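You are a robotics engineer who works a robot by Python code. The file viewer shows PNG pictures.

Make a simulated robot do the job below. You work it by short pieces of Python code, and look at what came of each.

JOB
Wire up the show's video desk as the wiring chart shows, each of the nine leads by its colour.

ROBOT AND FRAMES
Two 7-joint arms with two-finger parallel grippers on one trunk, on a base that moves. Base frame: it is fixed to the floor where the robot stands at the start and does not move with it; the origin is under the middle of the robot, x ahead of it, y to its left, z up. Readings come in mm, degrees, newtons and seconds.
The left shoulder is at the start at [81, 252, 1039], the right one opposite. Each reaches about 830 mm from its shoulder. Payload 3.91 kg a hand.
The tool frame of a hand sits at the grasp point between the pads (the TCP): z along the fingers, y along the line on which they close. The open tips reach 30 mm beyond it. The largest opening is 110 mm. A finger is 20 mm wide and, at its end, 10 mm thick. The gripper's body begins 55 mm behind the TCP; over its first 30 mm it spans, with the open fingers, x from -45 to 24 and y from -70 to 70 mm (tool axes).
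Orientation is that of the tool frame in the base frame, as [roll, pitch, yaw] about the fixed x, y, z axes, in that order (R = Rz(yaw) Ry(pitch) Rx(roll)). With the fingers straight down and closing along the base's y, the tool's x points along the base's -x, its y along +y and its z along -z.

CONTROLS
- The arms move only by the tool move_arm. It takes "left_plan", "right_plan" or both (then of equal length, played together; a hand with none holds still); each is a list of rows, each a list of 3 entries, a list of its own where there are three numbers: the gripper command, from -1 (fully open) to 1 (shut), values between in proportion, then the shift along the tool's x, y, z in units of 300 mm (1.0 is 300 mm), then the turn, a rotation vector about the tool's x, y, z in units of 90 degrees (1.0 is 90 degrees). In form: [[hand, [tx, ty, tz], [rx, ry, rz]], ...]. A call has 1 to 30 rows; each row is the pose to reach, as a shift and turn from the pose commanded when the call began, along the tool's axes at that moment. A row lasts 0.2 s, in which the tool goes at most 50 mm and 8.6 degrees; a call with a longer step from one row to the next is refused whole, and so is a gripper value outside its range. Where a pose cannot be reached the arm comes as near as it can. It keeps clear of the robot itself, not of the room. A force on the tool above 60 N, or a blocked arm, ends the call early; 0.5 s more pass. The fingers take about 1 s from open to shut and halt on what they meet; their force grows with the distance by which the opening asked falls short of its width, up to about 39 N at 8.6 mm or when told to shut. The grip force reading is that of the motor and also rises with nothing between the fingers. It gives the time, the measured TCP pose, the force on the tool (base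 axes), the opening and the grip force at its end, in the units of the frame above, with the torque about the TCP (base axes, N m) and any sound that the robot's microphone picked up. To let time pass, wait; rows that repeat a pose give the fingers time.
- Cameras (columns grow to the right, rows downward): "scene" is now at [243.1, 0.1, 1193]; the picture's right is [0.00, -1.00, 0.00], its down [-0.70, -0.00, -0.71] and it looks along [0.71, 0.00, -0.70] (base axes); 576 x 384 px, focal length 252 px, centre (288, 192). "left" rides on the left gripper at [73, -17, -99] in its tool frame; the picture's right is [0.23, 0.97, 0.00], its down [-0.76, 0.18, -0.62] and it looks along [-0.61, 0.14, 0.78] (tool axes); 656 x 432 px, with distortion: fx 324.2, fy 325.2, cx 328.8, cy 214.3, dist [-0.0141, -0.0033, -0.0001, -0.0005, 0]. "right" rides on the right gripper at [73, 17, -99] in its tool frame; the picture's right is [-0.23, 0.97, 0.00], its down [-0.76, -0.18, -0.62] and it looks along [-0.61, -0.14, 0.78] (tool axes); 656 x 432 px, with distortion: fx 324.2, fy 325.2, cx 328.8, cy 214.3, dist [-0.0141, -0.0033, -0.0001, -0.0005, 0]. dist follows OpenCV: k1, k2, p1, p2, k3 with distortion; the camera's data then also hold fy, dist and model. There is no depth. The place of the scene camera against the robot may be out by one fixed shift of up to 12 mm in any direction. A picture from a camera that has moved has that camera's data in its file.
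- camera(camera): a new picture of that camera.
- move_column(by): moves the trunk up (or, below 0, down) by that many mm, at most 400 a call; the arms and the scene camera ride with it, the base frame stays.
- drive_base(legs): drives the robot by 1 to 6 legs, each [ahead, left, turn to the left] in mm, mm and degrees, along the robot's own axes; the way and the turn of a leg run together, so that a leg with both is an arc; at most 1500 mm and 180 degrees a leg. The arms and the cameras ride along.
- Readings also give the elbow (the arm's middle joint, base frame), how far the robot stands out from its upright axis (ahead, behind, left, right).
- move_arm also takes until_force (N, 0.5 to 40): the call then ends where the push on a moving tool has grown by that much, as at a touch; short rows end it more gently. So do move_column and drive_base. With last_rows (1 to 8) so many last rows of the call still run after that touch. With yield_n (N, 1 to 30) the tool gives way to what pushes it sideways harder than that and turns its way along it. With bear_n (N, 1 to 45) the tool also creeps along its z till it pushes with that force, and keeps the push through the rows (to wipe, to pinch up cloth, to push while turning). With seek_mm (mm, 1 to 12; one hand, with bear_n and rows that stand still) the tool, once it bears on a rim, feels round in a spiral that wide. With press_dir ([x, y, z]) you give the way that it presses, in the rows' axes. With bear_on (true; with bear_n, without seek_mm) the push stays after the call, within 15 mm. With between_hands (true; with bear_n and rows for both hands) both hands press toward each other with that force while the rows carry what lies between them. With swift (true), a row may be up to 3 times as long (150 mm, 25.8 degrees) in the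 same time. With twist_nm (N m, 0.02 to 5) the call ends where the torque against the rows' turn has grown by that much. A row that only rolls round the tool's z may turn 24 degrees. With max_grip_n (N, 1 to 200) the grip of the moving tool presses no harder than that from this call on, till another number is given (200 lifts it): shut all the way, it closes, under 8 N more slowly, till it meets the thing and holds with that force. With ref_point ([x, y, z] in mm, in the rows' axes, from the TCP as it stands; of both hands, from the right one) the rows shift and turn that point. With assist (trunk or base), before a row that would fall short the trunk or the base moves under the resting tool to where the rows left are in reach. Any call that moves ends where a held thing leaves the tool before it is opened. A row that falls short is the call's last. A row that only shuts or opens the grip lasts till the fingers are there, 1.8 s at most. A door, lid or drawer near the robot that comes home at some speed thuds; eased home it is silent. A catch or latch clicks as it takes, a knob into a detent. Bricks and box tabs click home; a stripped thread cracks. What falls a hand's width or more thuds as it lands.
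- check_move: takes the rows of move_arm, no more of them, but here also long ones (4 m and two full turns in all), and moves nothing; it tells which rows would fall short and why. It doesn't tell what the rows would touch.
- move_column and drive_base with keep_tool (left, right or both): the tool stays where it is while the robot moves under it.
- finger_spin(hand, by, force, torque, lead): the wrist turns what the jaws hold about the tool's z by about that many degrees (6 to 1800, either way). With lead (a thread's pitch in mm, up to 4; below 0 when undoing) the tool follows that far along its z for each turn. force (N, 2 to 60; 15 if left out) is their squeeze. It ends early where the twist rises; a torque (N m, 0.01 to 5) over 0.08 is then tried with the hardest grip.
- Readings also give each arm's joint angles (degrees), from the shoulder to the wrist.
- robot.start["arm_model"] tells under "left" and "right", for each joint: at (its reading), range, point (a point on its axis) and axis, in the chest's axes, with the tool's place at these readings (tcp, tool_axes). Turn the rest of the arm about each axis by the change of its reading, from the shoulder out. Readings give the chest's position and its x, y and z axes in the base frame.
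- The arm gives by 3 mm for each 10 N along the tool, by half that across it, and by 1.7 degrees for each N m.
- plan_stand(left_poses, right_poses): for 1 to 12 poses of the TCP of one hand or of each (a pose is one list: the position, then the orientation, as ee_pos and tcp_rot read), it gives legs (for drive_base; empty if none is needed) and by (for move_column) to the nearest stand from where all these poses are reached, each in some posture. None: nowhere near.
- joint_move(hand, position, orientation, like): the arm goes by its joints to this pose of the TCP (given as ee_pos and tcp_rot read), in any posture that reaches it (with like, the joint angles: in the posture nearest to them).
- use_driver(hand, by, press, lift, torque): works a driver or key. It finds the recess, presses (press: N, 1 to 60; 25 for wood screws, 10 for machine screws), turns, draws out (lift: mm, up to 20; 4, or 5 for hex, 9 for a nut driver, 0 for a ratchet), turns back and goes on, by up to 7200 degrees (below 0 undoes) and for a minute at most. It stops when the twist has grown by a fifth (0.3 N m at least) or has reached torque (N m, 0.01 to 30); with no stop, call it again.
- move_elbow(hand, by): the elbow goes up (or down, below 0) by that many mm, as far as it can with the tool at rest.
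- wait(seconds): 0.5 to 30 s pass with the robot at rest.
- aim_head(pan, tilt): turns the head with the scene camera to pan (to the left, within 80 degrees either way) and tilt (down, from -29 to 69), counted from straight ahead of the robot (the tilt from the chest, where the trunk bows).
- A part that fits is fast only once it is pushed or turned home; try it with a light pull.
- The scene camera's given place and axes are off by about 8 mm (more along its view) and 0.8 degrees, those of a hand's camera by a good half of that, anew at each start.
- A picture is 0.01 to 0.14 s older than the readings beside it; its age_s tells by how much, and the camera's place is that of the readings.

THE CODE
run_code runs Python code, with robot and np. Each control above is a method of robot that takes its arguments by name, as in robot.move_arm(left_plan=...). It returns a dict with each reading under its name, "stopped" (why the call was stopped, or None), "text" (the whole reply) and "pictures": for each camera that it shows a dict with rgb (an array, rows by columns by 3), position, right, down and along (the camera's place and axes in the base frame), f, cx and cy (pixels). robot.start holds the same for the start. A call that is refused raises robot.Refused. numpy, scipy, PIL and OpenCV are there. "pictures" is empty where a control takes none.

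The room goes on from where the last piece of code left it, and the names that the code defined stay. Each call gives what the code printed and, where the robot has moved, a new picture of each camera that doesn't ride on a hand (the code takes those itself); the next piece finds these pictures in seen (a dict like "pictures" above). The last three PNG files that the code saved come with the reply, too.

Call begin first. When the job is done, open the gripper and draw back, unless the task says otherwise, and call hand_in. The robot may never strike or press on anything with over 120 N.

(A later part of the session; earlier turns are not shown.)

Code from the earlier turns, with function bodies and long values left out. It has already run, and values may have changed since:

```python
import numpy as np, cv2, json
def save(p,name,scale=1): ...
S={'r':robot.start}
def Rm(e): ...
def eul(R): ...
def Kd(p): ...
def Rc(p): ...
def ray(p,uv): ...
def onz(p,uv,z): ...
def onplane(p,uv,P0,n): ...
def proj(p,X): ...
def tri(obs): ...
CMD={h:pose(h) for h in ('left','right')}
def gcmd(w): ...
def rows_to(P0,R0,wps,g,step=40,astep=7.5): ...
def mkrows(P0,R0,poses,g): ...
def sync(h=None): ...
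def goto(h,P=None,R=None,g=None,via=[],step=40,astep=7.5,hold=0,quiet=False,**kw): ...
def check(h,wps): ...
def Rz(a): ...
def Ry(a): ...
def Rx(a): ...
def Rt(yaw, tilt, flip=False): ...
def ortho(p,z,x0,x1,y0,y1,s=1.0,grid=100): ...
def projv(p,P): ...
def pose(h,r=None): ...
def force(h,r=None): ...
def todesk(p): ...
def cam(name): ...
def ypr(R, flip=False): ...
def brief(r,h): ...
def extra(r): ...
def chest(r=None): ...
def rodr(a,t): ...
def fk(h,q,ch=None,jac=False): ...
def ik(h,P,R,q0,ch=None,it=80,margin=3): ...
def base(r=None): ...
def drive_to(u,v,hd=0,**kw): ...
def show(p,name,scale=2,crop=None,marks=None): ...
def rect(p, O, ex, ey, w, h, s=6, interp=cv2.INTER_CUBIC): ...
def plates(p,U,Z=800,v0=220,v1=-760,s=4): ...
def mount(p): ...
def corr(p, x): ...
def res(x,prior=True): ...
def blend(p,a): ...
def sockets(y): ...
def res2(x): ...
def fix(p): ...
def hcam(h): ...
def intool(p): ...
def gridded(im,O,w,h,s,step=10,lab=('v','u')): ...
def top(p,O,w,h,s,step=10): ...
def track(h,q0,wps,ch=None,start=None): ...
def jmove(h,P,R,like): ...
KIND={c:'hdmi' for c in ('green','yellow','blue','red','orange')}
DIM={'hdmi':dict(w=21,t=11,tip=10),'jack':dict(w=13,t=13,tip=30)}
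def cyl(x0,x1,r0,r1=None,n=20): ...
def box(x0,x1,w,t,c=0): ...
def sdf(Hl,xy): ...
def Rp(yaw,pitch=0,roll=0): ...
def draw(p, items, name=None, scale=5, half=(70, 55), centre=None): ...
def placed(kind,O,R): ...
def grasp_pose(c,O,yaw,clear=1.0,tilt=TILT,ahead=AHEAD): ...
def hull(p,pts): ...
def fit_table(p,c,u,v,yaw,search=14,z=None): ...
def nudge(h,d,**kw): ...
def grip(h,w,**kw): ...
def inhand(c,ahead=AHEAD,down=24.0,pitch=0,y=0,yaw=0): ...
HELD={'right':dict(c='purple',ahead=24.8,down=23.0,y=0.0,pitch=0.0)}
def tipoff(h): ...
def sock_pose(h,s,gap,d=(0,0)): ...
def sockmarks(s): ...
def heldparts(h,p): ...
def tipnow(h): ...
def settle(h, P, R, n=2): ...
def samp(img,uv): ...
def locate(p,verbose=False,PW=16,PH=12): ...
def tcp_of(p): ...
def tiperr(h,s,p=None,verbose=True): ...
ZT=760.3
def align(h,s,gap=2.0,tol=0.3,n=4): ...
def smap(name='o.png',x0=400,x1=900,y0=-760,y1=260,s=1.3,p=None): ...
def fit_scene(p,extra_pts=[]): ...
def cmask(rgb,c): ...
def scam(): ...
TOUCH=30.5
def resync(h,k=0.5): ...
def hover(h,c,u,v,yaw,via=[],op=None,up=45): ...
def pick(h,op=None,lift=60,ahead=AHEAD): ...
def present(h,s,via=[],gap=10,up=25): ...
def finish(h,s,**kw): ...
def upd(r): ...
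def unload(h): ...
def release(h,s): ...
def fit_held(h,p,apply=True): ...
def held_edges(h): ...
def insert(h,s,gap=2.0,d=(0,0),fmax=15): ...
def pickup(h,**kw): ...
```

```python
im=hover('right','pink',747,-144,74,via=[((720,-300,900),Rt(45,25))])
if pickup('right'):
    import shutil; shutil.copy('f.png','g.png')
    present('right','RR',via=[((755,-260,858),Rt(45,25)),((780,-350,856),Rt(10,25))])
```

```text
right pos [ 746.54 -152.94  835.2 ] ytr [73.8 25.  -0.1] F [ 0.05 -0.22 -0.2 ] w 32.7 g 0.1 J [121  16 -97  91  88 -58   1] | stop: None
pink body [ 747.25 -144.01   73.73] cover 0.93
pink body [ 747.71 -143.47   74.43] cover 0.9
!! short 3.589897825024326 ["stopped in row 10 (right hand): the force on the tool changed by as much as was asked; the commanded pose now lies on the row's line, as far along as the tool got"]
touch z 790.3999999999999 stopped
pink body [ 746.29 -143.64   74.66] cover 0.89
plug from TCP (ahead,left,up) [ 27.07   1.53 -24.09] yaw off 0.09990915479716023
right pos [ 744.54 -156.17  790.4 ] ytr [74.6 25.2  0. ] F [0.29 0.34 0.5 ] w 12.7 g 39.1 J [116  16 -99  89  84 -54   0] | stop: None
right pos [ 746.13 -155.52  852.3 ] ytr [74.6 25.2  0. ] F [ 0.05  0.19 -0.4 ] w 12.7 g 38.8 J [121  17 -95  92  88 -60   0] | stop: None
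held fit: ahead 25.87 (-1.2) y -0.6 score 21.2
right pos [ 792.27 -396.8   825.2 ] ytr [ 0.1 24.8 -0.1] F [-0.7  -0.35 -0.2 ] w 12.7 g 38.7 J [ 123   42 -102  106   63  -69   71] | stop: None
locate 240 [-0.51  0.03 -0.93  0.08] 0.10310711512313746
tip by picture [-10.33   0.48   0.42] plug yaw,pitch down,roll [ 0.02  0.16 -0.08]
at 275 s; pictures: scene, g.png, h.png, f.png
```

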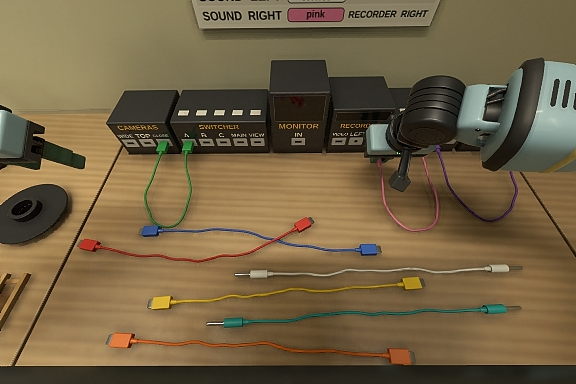

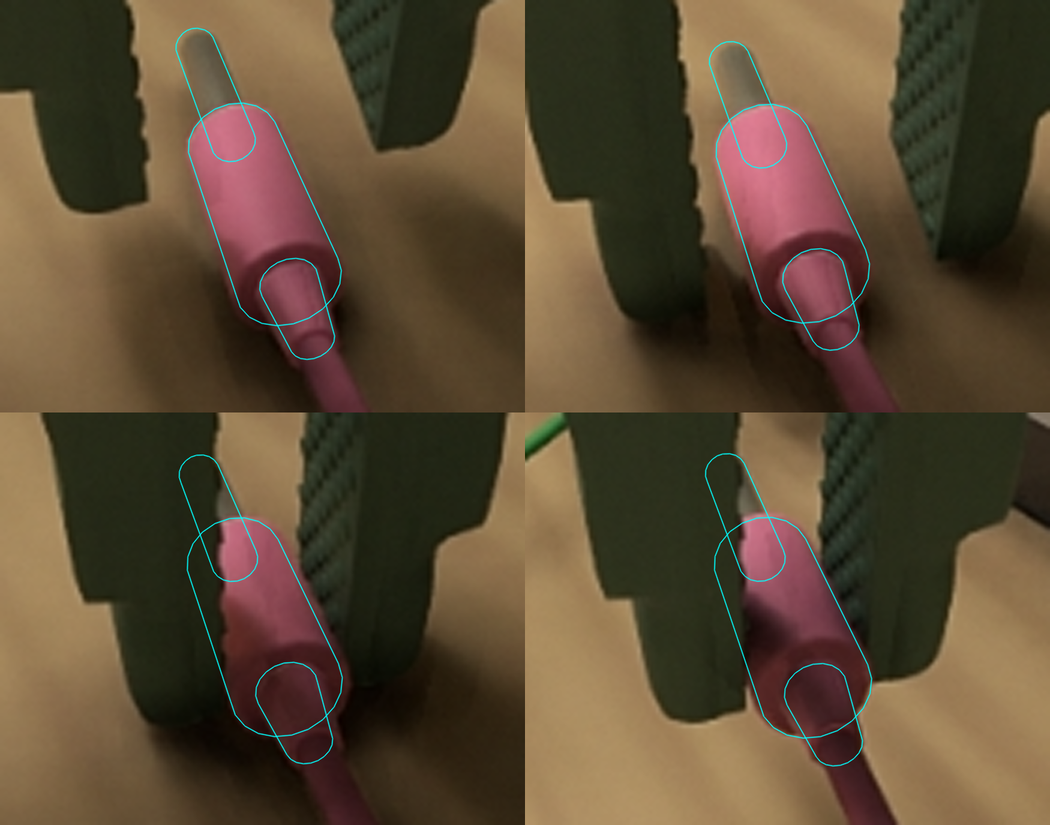

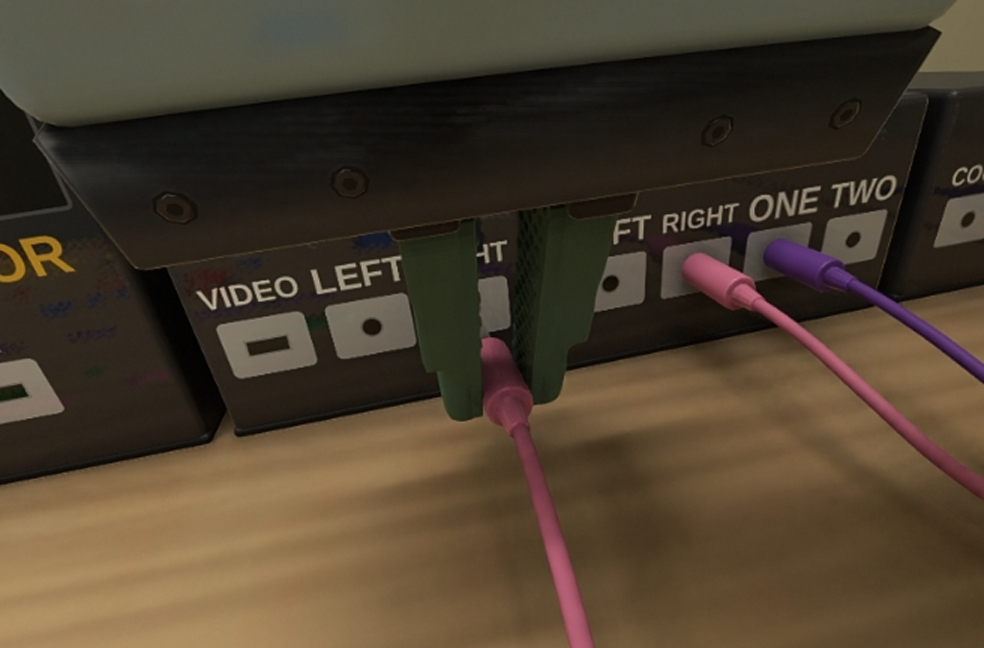

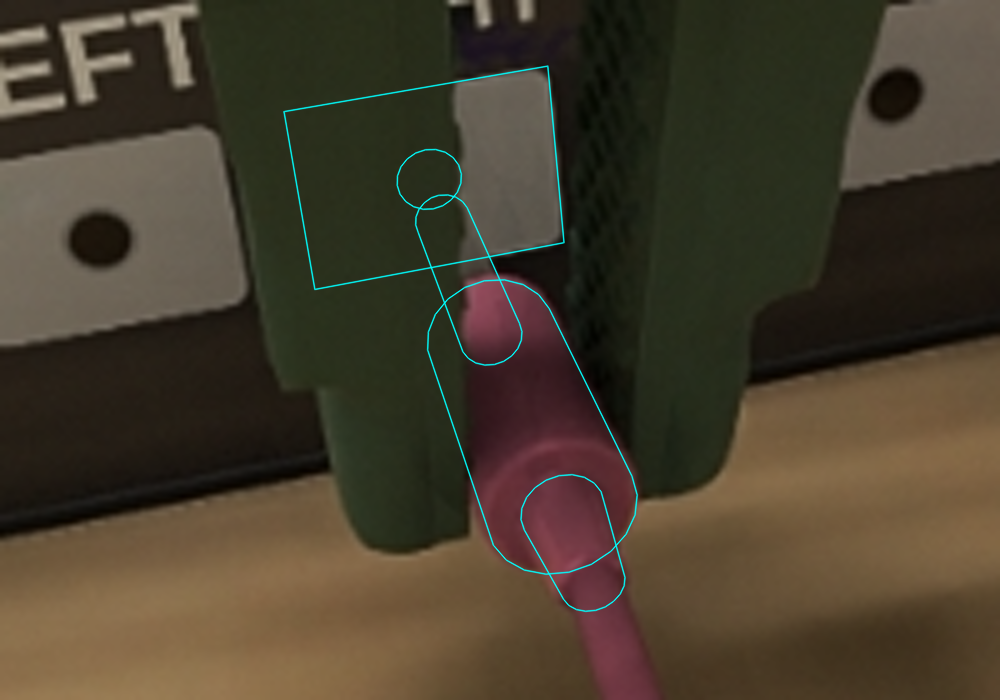

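```python
HELD['right']['y']=-0.45
if finish('right','RR'):
    r=goto('right',[700,-560,930],Rt(0,25)); ps=smap()
```

```text
err [-10.32   0.62   0.41]
  err [-1.62  0.35 -0.68]
  err [-1.58 -0.67  0.21]
  err [-2.61  0.27  0.11]
first push [10.52 -0.01 -0.08] [-2.28  0.33 -0.7 ] None
   >> 286.9 heard: snap
!! short 7.095845486086829 ['heard: snap']
second push [29.86  0.04  0.03] [-16.41  -0.74   0.6 ] None
seated
unloaded [-2.99 -1.35 -1.2 ]
right pos [ 794.34 -397.6   869.  ] ytr [-0.1 24.6 -0.3] F [-0.8   0.09 -0.3 ] w 59.5 g 0.0 J [ 127   43 -100  107   68  -72   69] | stop: None
right pos [ 702.94 -559.52  930.2 ] ytr [ 0.1 25.1  0.1] F [-0.23  1.19 -0.8 ] w 59.5 g 0.2 J [132  76 -94 124  76 -77  50] | stop: None
at 293 s; pictures: scene, h.png, f.png, o.png
```

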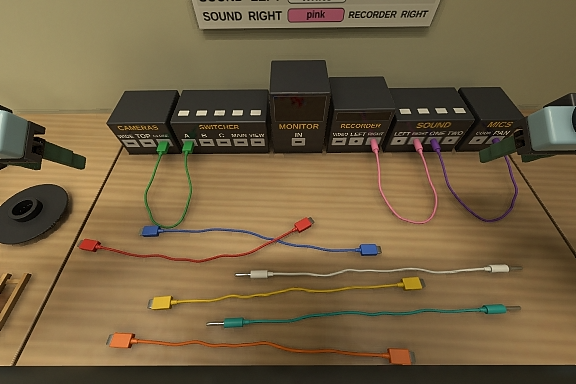

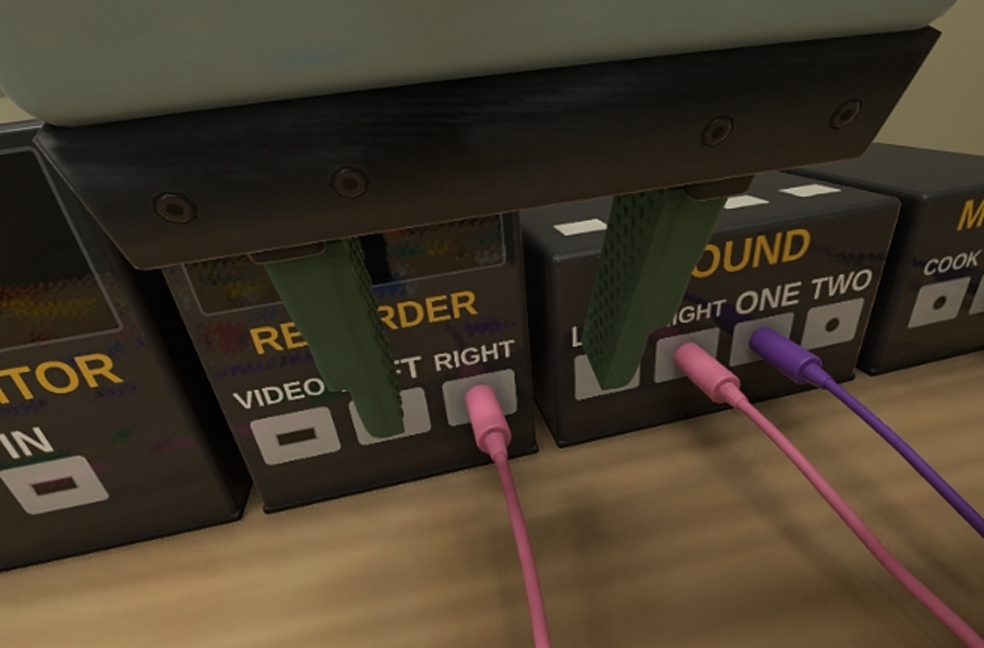

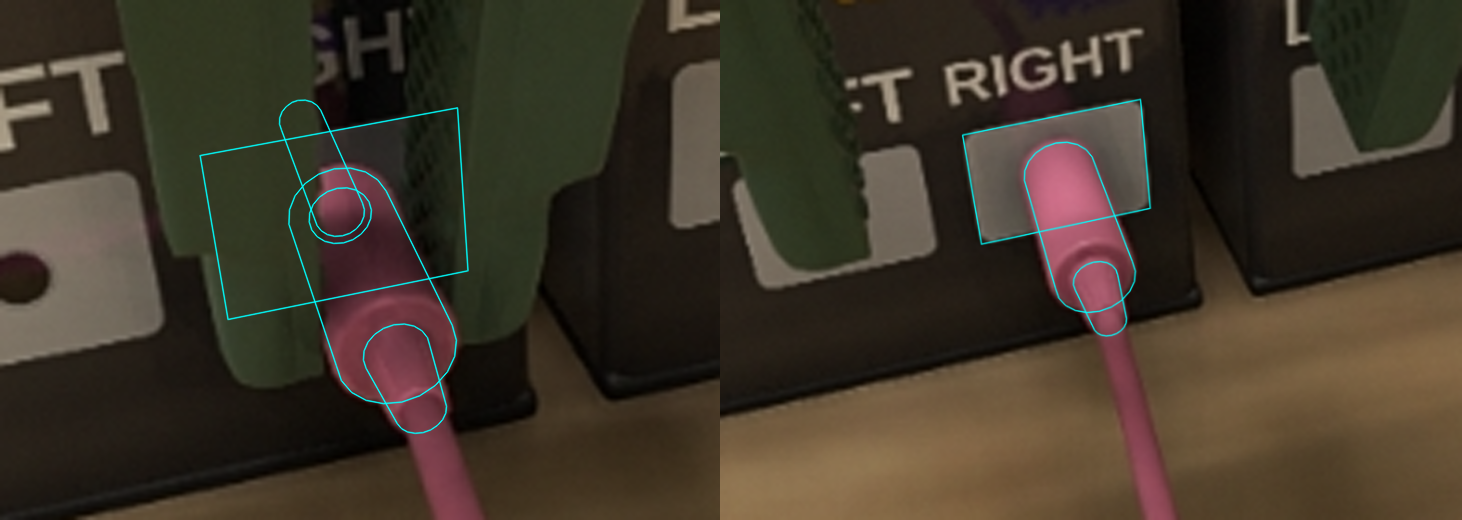

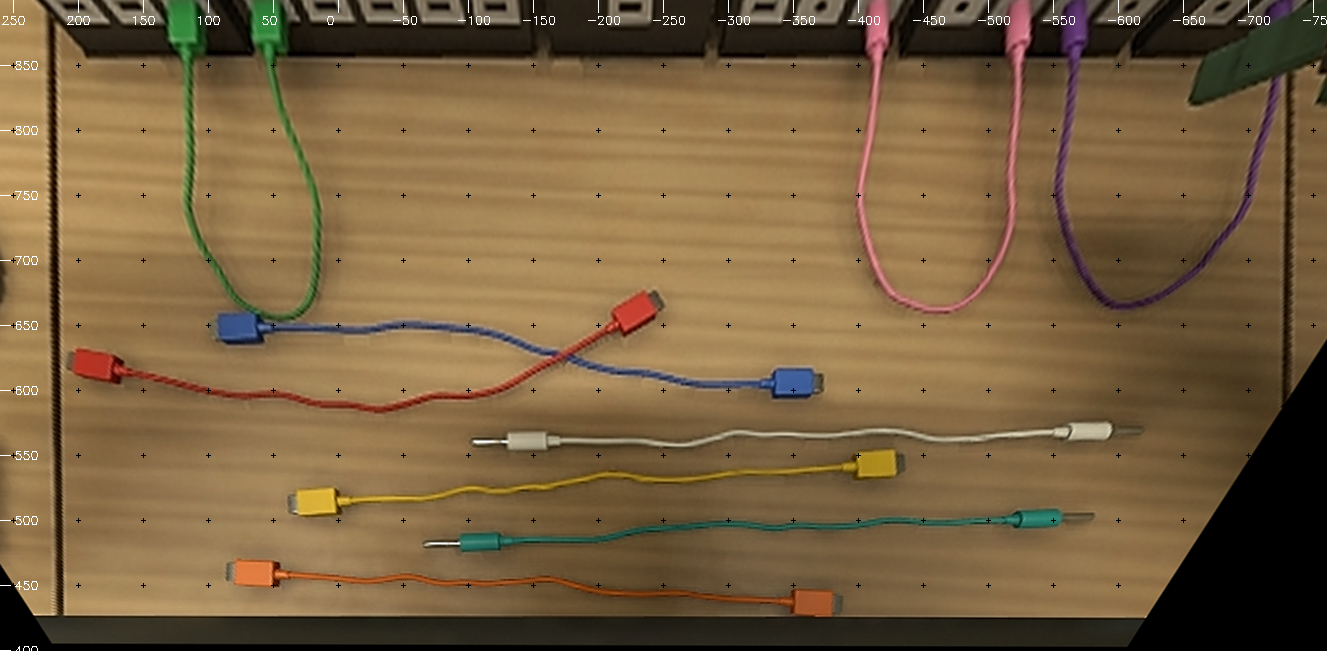

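```python
P,R=grasp_pose('red',np.array([621,201,765.]),80,0)
print(check('left',[(np.array([640,170,900.]),Rt(45,25)),(P+[0,0,45],R),(P,R)]))
im=hover('left','red',618,186,80,via=[((640,170,900),Rt(45,25))])
if pickup('left'):
    shutil.copy('f.png','g.png')
    present('left','MAIN',via=[((690,100,880),Rt(60,25)),((760,-20,875),Rt(25,25))])
```

```text
every row is in reach
left pos [616.9  174.98 834.8 ] ytr [80.2 24.9 -0.2] F [-0.44  0.31  0.  ] w 39.0 g 0.1 J [ 111   70  -89  131   65 -105  141] | stop: None
red body [620.25 185.5   78.92] cover 1.0
red body [620.78 185.53  79.55] cover 1.0
!! short 5.713215508862154 ["stopped in row 8 (left hand): the force on the tool changed by as much as was asked; the commanded pose now lies on the row's line, as far along as the tool got"]
touch z 792.6999999999999 stopped
red body [619.35 183.99  79.1 ] cover 1.0
plug from TCP (ahead,left,up) [ 25.09  -0.75 -24.89] yaw off -0.3957654728029638
left pos [617.6  173.58 792.7 ] ytr [79.5 24.7  0.3] F [-0.07 -0.29 -0.3 ] w 18.8 g 38.9 J [ 109   68  -94  129   60 -100  142] | stop: None
left pos [617.04 175.15 852.3 ] ytr [79.5 24.7  0.3] F [-0.23  0.77  0.2 ] w 18.8 g 39.1 J [ 114   70  -88  131   68 -107  140] | stop: None
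held fit: ahead 25.89 (+0.8) y -0.5 score 27.3
left pos [813.32 -87.35 824.9 ] ytr [ 0.1 25.2  0.2] F [-0.44 -0.1  -0.3 ] w 18.8 g 39.0 J [115  29 -92  97  59 -78  72] | stop: None
locate 212 [ 0.18  0.44 -0.08  0.15] 0.16012274634588589
tip by picture [-10.52   0.75  -0.1 ] plug yaw,pitch down,roll [ 0.2  -0.2   0.11]
at 311 s; pictures: scene, g.png, h.png, f.png
```

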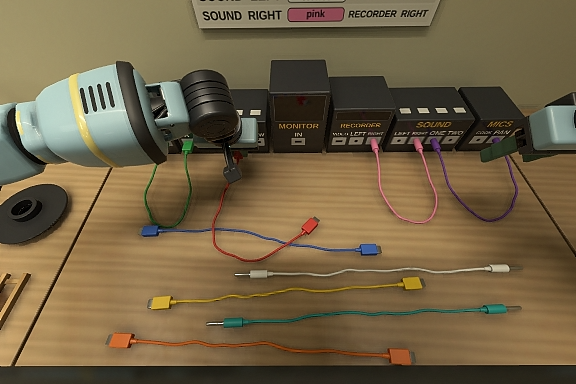

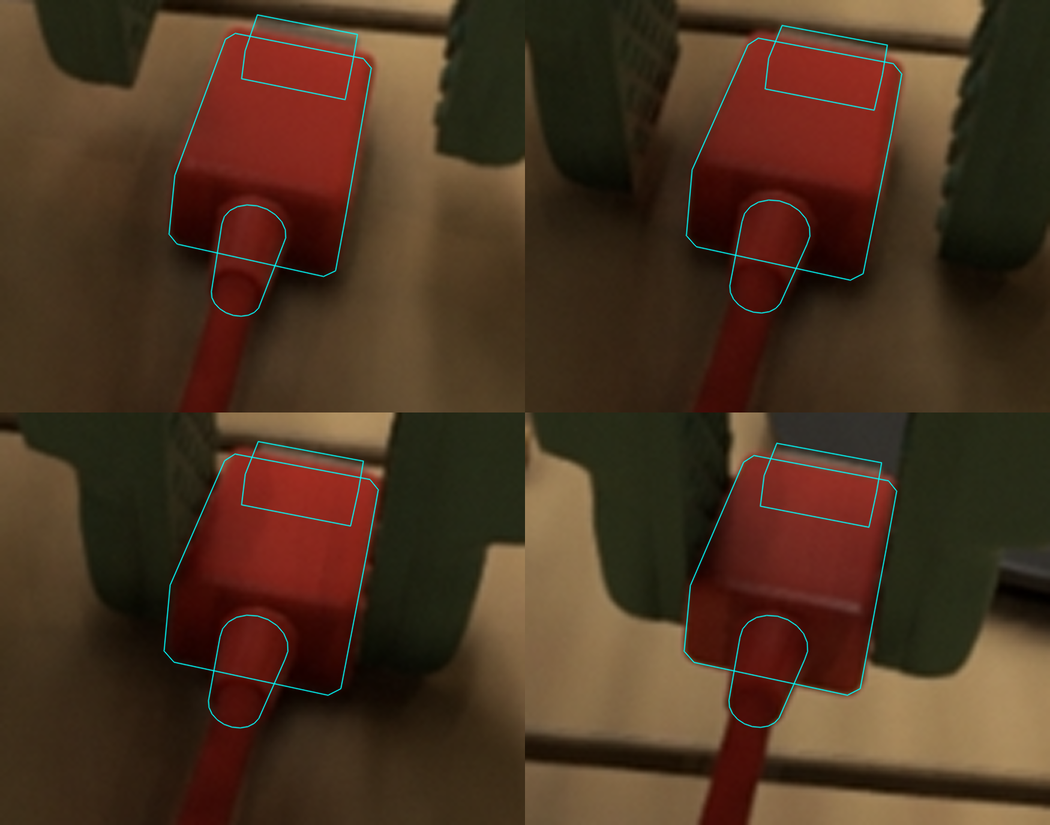

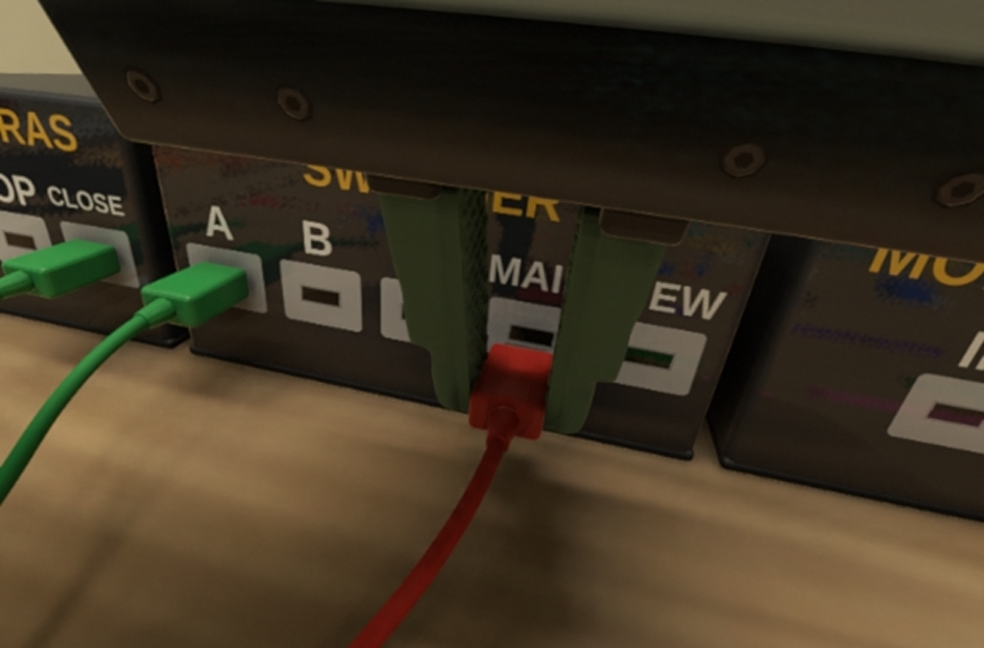

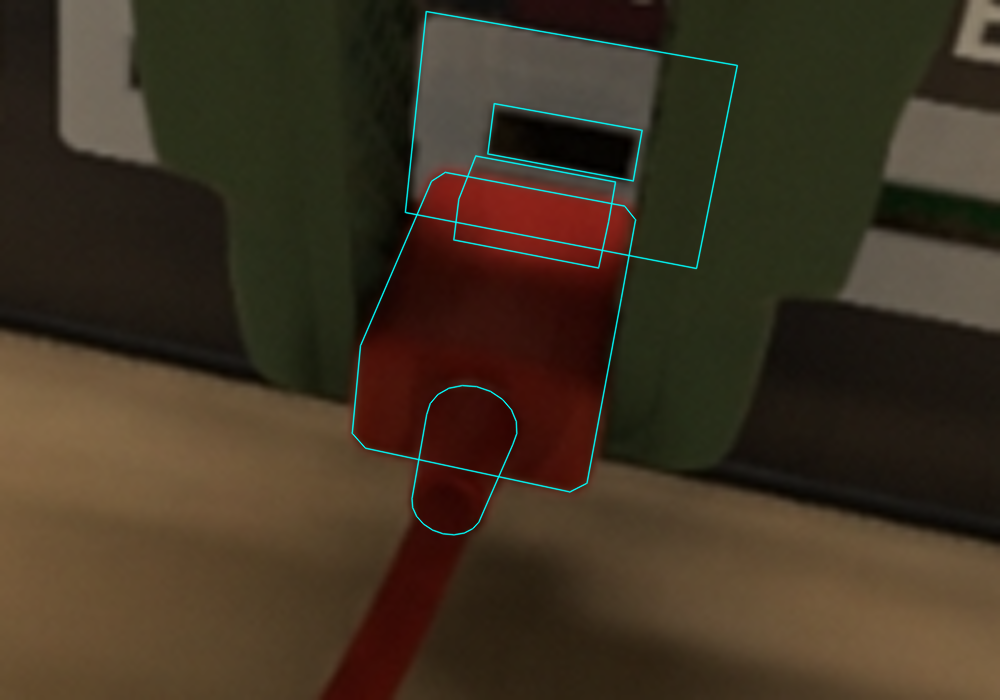

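```python
if finish('left','MAIN'):
    r=goto('left',[690,140,940],Rt(0,25),via=[((760,-60,910),Rt(0,25))]); ps=smap()
```

```text
err [-10.53   0.75  -0.09]
  err [-0.93 -0.64  0.01]
  err [-2.05  0.54 -0.07]
  err [-2.05 -0.51 -0.3 ]
  err [-1.11  0.44 -0.13]
first push [ 2.99 -0.02 -0.06] [-8.2  0.5 -0.4] None
   >> 319.5 heard: snap
!! short 10.223911182935142 ['heard: snap', "stopped in row 14 (left hand): the force on the tool changed by as much as was asked; the commanded pose now lies on the row's line, as far along as the tool got"]
second push [ 8.68 -0.13 -0.06] [-4.29  1.42  1.8 ] stopped
seated
unloaded [-1.5  -2.42 -0.8 ]
left pos [792.31 -86.7  868.8 ] ytr [-0.1 25.3  0.2] F [ 0.39 -0.09  0.2 ] w 59.9 g 0.1 J [118  31 -89 103  62 -82  74] | stop: None
left pos [690.41 141.67 936.5 ] ytr [-0.2 25.4  0.1] F [ 0.68  0.25 -0.4 ] w 59.9 g 0.1 J [120  76 -80 128  75 -82  53] | stop: None
at 326 s; pictures: scene, h.png, f.png, o.png
```

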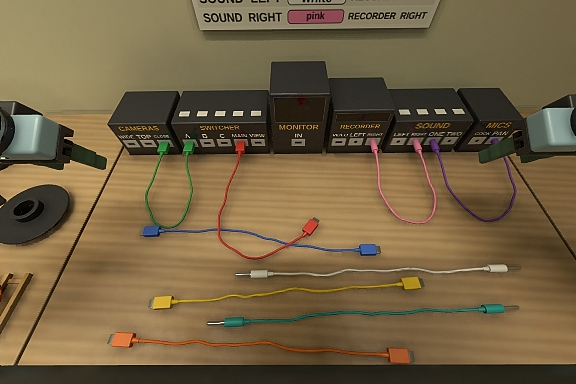

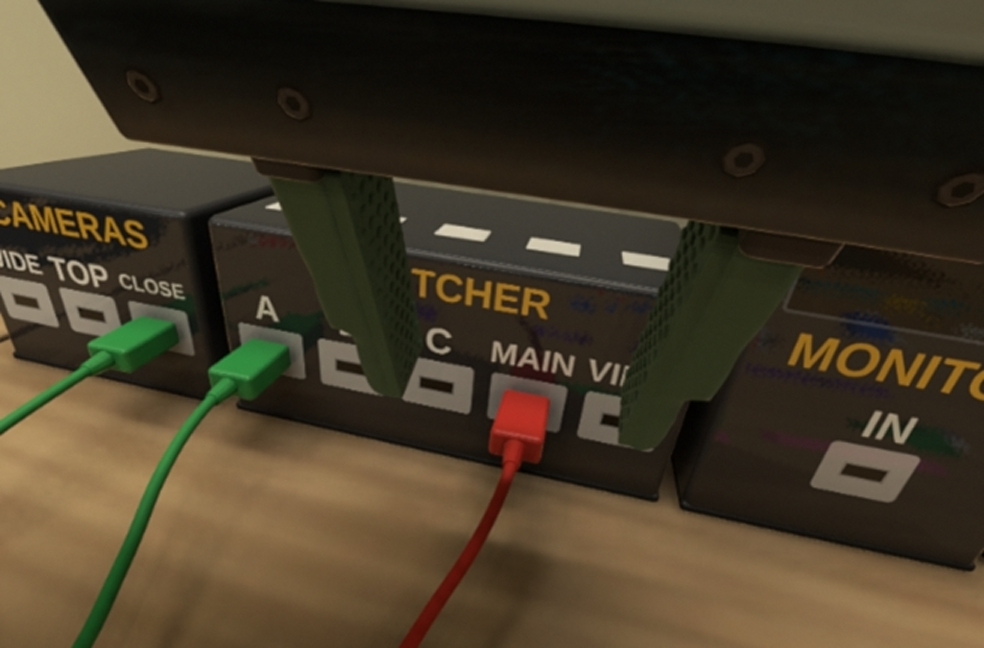

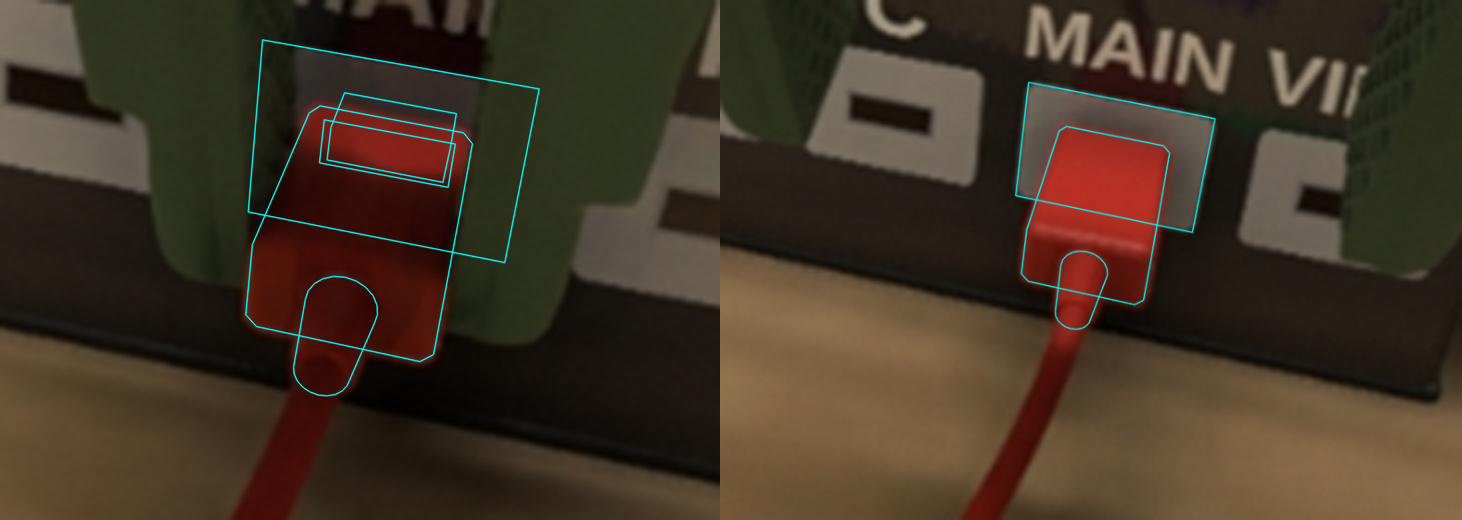

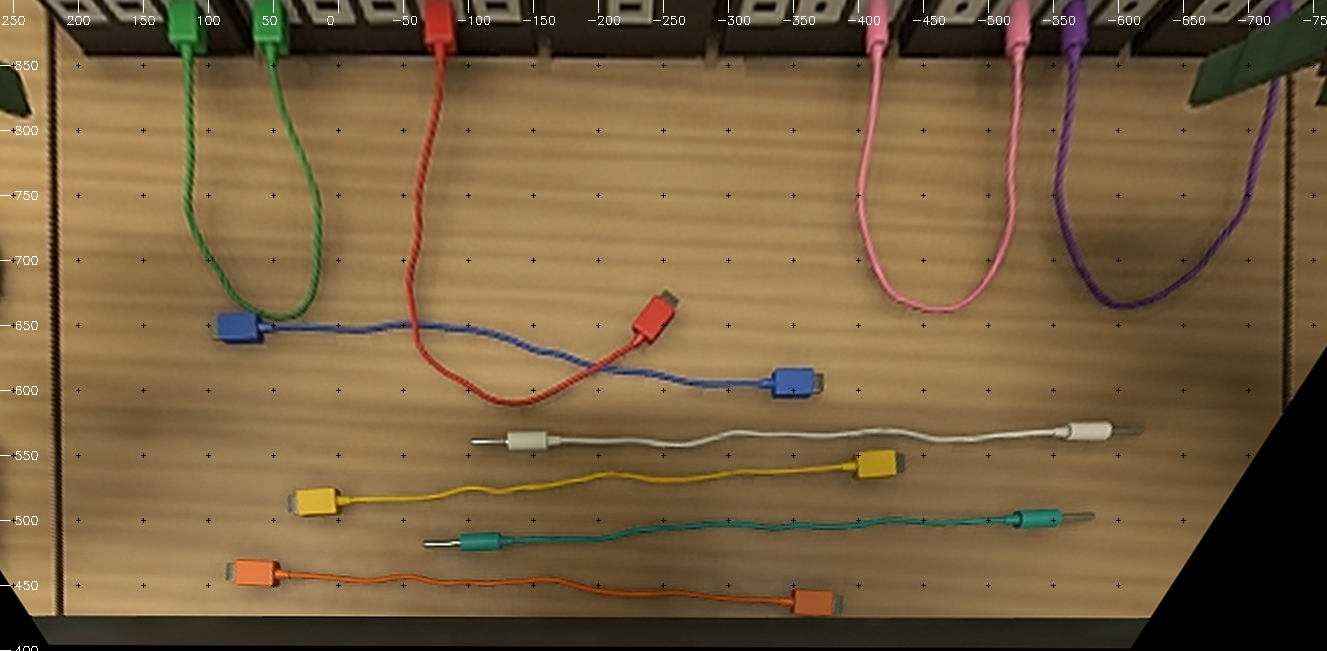

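```python
im=hover('right','red',654,-243,-38,via=[((670,-330,900),Rt(-20,25))])
if pickup('right'):
    shutil.copy('f.png','g.png')
    present('right','VIDEO',via=[((730,-295,858),Rt(-20,25))])
```

```text
right pos [ 646.98 -237.2   837.8 ] ytr [-38.3  25.3   0.5] F [-1.    0.13  0.  ] w 39.4 g 0.0 J [ 122   12  -99  115   70 -102  141] | stop: None
red body [ 656.05 -242.55  -37.85] cover 1.0
red body [ 653.72 -241.86  -38.07] cover 1.0
!! short 4.66208027300994 ["stopped in row 9 (right hand): the force on the tool changed by as much as was asked; the commanded pose now lies on the row's line, as far along as the tool got"]
touch z 790.6999999999999 stopped
red body [ 653.41 -240.21  -38.07] cover 0.99
plug from TCP (ahead,left,up) [ 23.58  -0.39 -24.94] yaw off 0.10854501372811143
right pos [ 646.35 -234.69  792.6 ] ytr [-38.2  24.9   0.1] F [-0.4   0.92  0.9 ] w 18.5 g 39.0 J [ 118   11 -102  112   65  -99  141] | stop: None
right pos [ 645.11 -234.7   854.1 ] ytr [-38.1  24.8   0.1] F [-0.46  0.21 -0.5 ] w 18.5 g 38.7 J [ 127   11  -99  114   75 -100  141] | stop: None
held fit: ahead 24.18 (+0.6) y -0.1 score 21.8
right pos [ 816.03 -316.72  825.2 ] ytr [ 0.3 24.9 -0.4] F [ 0.68 -0.16 -0.8 ] w 18.7 g 38.9 J [ 125   28 -104   97   66  -70   75] | stop: None
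locate 177 [ 0.37  0.31 -0.42  0.  ] 0.11367328700748913
tip by picture [-9.7   0.81 -0.51] plug yaw,pitch down,roll [ 0.12  0.06 -0.37]
at 341 s; pictures: scene, g.png, h.png, f.png
```

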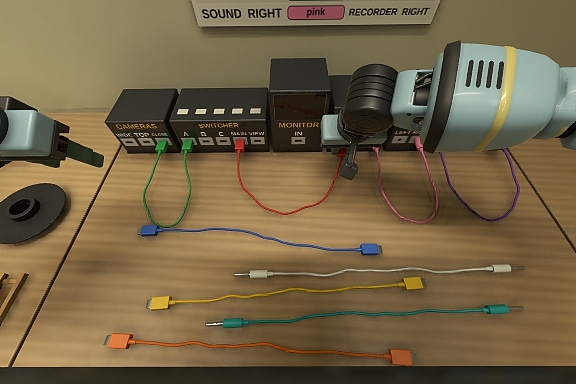

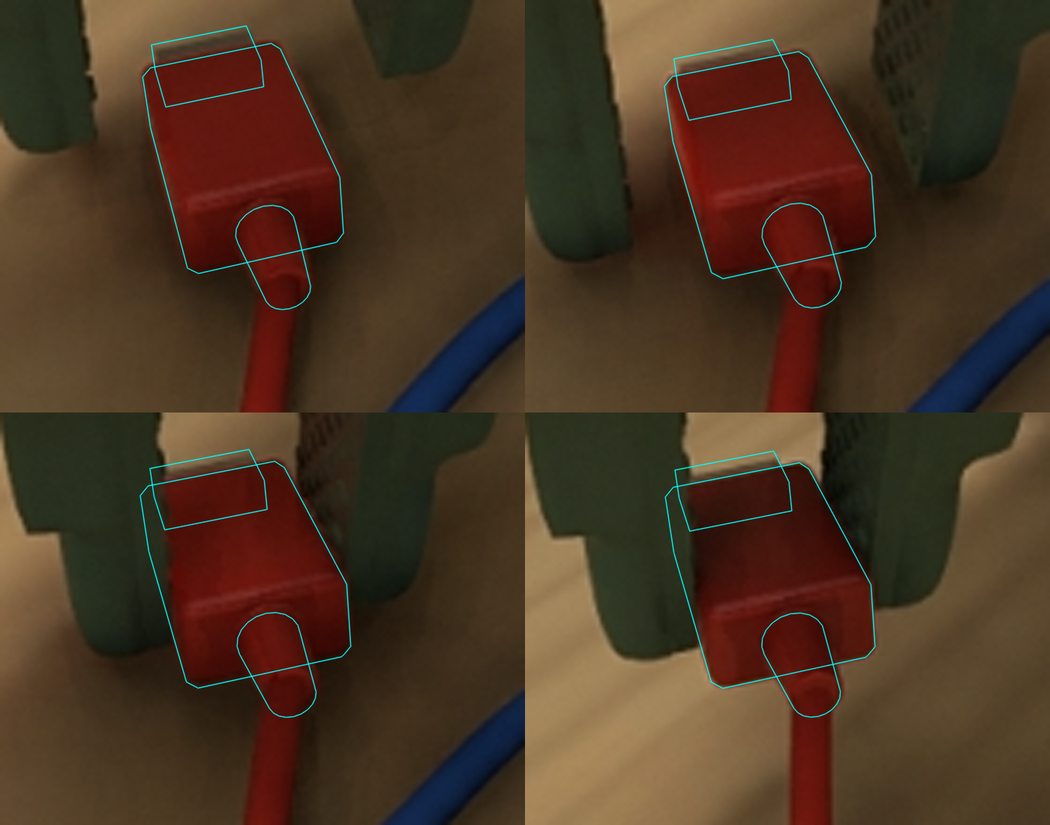

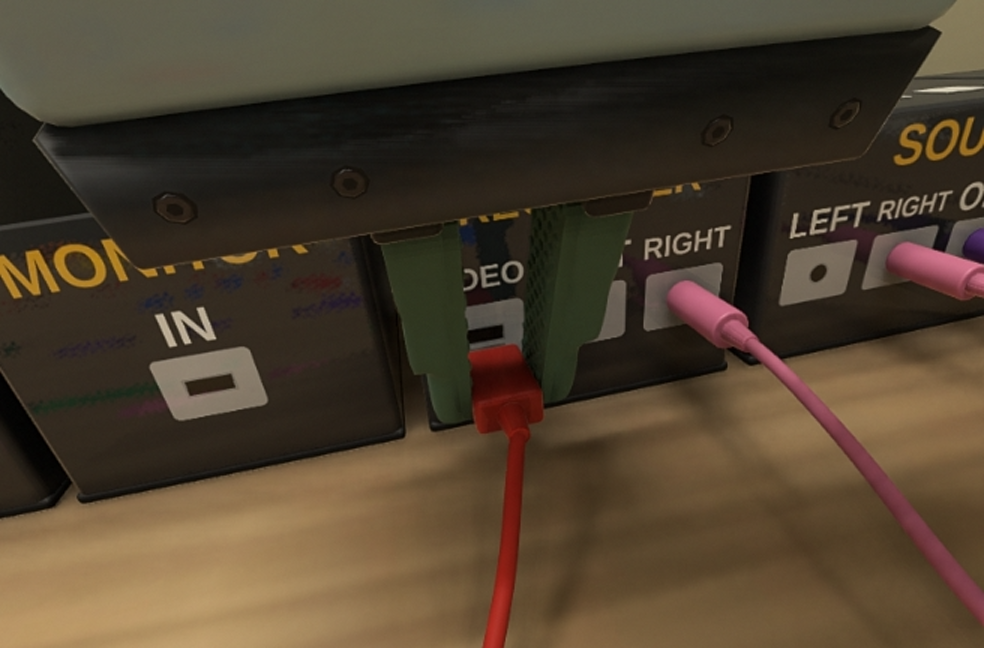

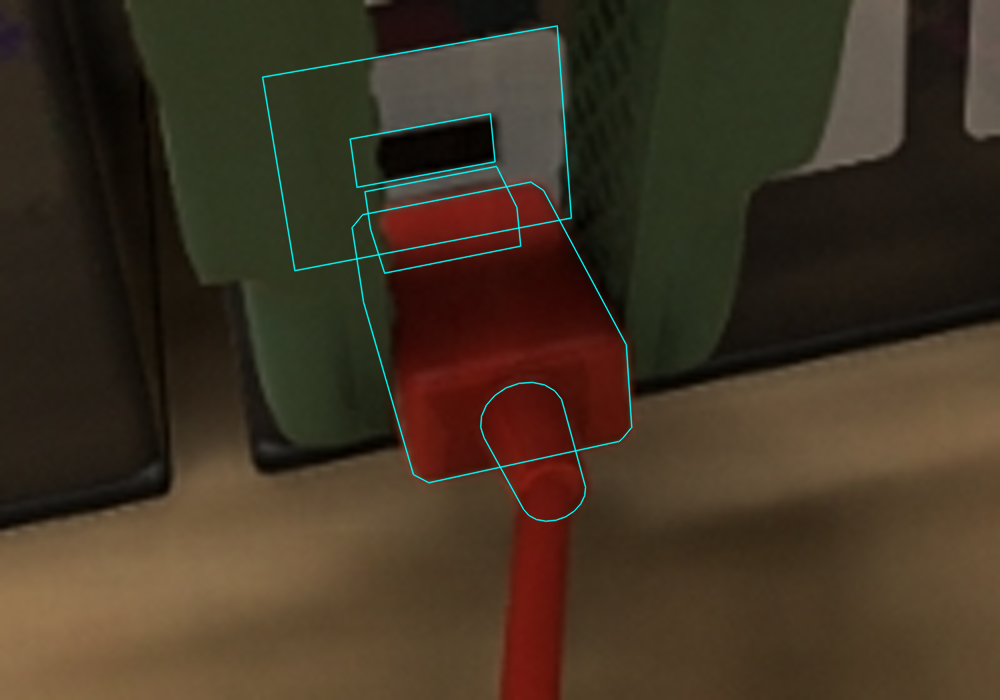

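```python
HELD['right']['down']=25.6; fit_held('right',S['held_pic'])
if finish('right','VIDEO'):
    r=goto('right',[700,-500,930],Rt(0,25)); ps=smap()
```

```text
held fit: ahead 24.98 (+0.8) y -0.2 score 21.2
  err [-8.89  0.71 -1.11]
  err [-1.39  0.46  1.12]
  err [-1.92 -0.29 -0.36]
  err [-3.01 -0.41 -0.49]
  err [-1.97  0.56 -0.46]
first push [ 3.42 -0.2   0.1 ] [-6.95 -0.72  1.3 ] None
   >> 349.6 heard: snap
!! short 11.505642896412825 ['heard: snap', "stopped in row 12 (right hand): the force on the tool changed by as much as was asked; the commanded pose now lies on the row's line, as far along as the tool got"]
second push [9.41 0.39 0.  ] [-4.45 -1.    1.7 ] stopped
seated
unloaded [-3.26 -0.77  0.4 ]
right pos [ 793.   -316.31  871.  ] ytr [ 0.  25.2 -0.1] F [ 0.37 -0.19 -0.3 ] w 60.1 g 0.0 J [ 130   30 -102  103   69  -74   77] | stop: None
right pos [ 702.07 -501.87  927.6 ] ytr [ 0.4 25.4  0.1] F [0.31 0.03 0.8 ] w 60.1 g 0.1 J [135  68 -96 128  75 -78  61] | stop: None
at 355 s; pictures: scene, h.png, f.png, o.png
```

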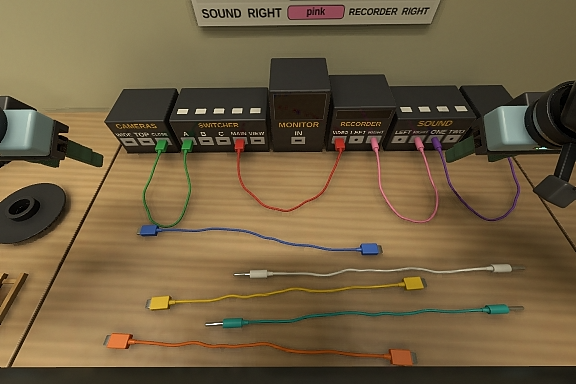

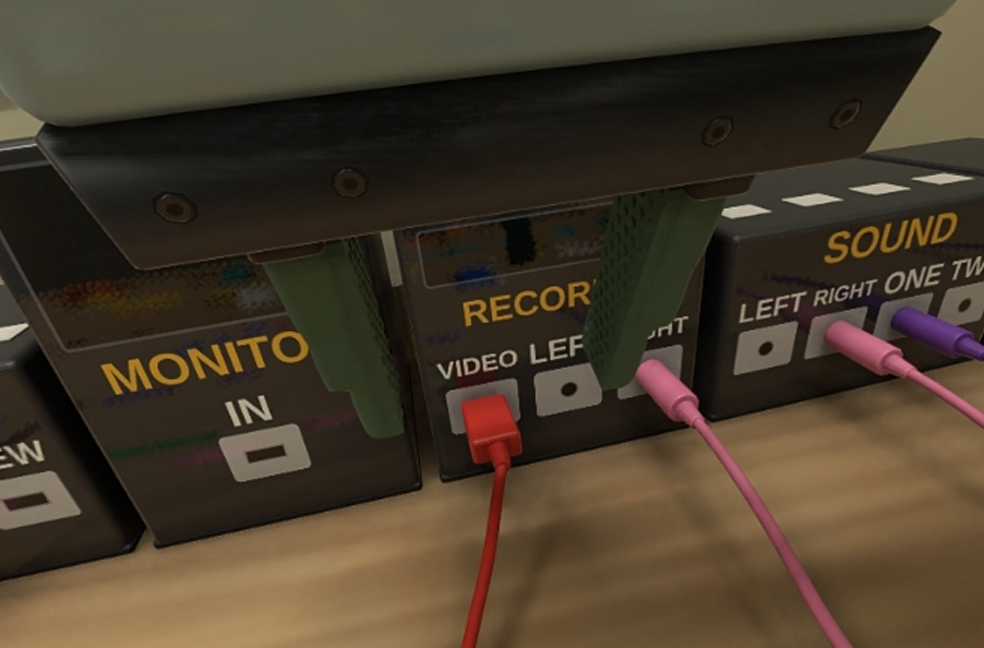

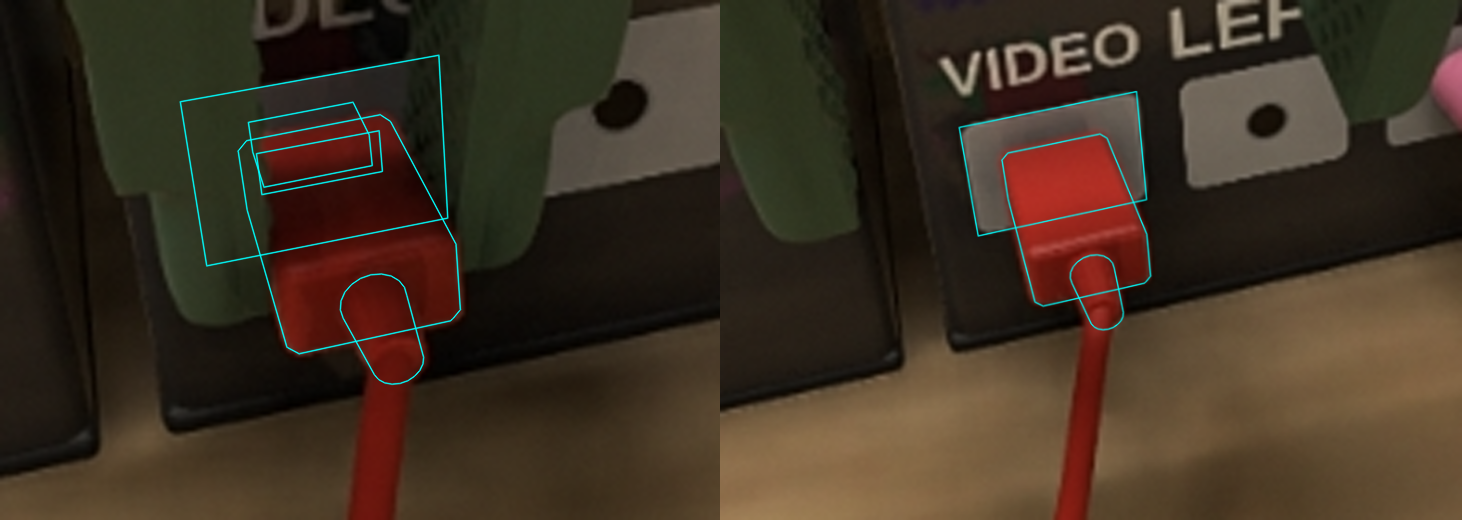

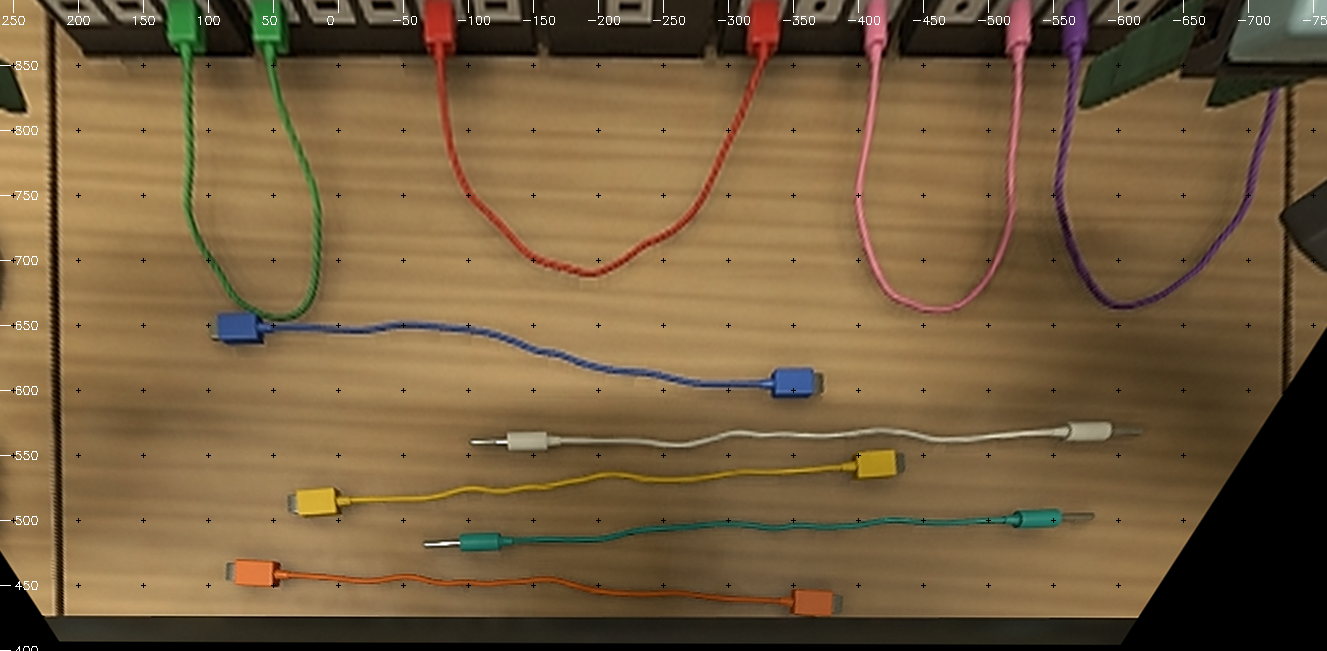

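```python
P,R=grasp_pose('blue',np.array([606,-365,765.]),-90,0)
print(check('right',[(np.array([640,-380,900.]),Rt(-45,25)),(P+[0,0,45],R),(P,R),(P+[0,-100,0],R)]))
print(check('left',[(np.array([640,-100,900.]),Rt(-45,25)),(P+[0,0,45],R),(P,R),(P+[0,-100,0],R)]))
```

```text
right hand would fall short: row 3, 4 (row 3: joint 3, 7 at its end (1 is at the shoulder); short by 33.0 mm and 0.0 degrees; another posture of the arm reaches the last pose; with assist the robot looks for a place from which the rows are in reach)
every row is in reach
at 355 s; pictures: scene
```

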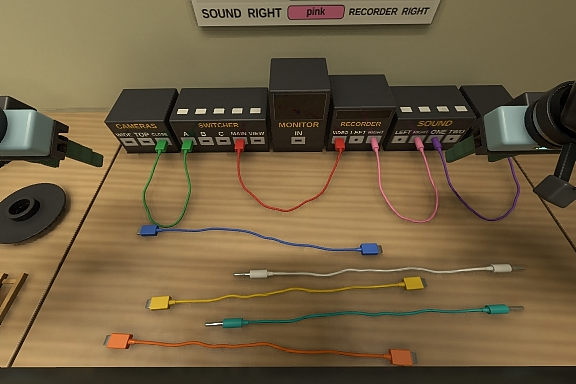

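```python
r=goto('right',[680,-660,960],Rt(0,25))
im=hover('left','blue',606,-350,-90,via=[((640,-100,900),Rt(-45,25))])
def putdown(h,op=None):
    c=HELD[h]['c']; w=DIM[KIND[c]]['w']; resync(h,1.0)
    P,R=CMD[h]; r=goto(h,[P[0],P[1],ZT+TOUCH+1.0],R,step=3,until_force=4,hold=1)
    r=grip(h,op or w+12,quiet=True); r=nudge(h,[0,0,60],step=12); HELD[h]=None
if pickup('left',lift=12):
    r=nudge('left',[0,-100,0],step=10)
    putdown('left')
    r=goto('left',[640,60,900],Rt(45,25),via=[((630,-200,900),Rt(-45,25))])
    ps=smap()
```

```text
right pos [ 681.16 -661.65  958.  ] ytr [ 0.4 25.3  0.1] F [ 0.64 -0.77  0.2 ] w 60.1 g 0.0 J [135  89 -90 118  84 -79  29] | stop: None
left pos [ 606.93 -338.4   831.5 ] ytr [-90.4  25.    0.5] F [ 0.   0.  -0.1] w 39.0 g 0.1 J [112   5 -90 103  76 -67   8] | stop: None
blue body [ 605.34 -349.4   -89.73] cover 0.99
blue body [ 605.83 -349.4   -89.64] cover 0.99
!! short 5.04515519442475 ["stopped in row 9 (left hand): the force on the tool changed by as much as was asked; the commanded pose now lies on the row's line, as far along as the tool got"]
touch z 791.4999999999999 stopped
blue body [ 605.55 -347.73  -89.65] cover 0.99
plug from TCP (ahead,left,up) [ 25.74  -0.47 -24.94] yaw off -0.06995238631378697
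left pos [ 606.85 -337.87  791.1 ] ytr [-89.6  24.9  -0.3] F [-0.7   0.06 -0.8 ] w 18.9 g 38.8 J [110   5 -93 102  73 -64   8] | stop: None
left pos [ 605.55 -336.43  802.6 ] ytr [-89.6  24.9  -0.3] F [0.45 0.61 0.4 ] w 18.9 g 39.4 J [110   5 -92 102  74 -65   9] | stop: None
held fit: ahead 26.54 (+0.8) y -0.6 score 17.7
left pos [ 606.25 -434.73  805.2 ] ytr [-89.6  24.9  -0.3] F [-0.39  0.09 -0.2 ] w 18.9 g 39.1 J [110 -12 -91  82  75 -65   6] | stop: None
left pos [ 606.43 -437.03  792.1 ] ytr [-89.6  24.9  -0.2] F [-0.17  0.14  1.6 ] w 18.9 g 39.1 J [108 -12 -92  81  74 -64   5] | stop: None
left pos [ 606.9  -436.32  850.5 ] ytr [-89.6  24.9  -0.2] F [ 0.   0.  -0.4] w 30.6 g 0.1 J [114 -12 -88  84  79 -68   6] | stop: None
left pos [638.72  58.64 899.  ] ytr [45.2 25.4 -0.2] F [ 0.64 -0.36 -1.1 ] w 30.6 g 0.0 J [ 125   54  -90  136   72 -106  125] | stop: None
at 377 s; pictures: scene, h.png, f.png, o.png
```

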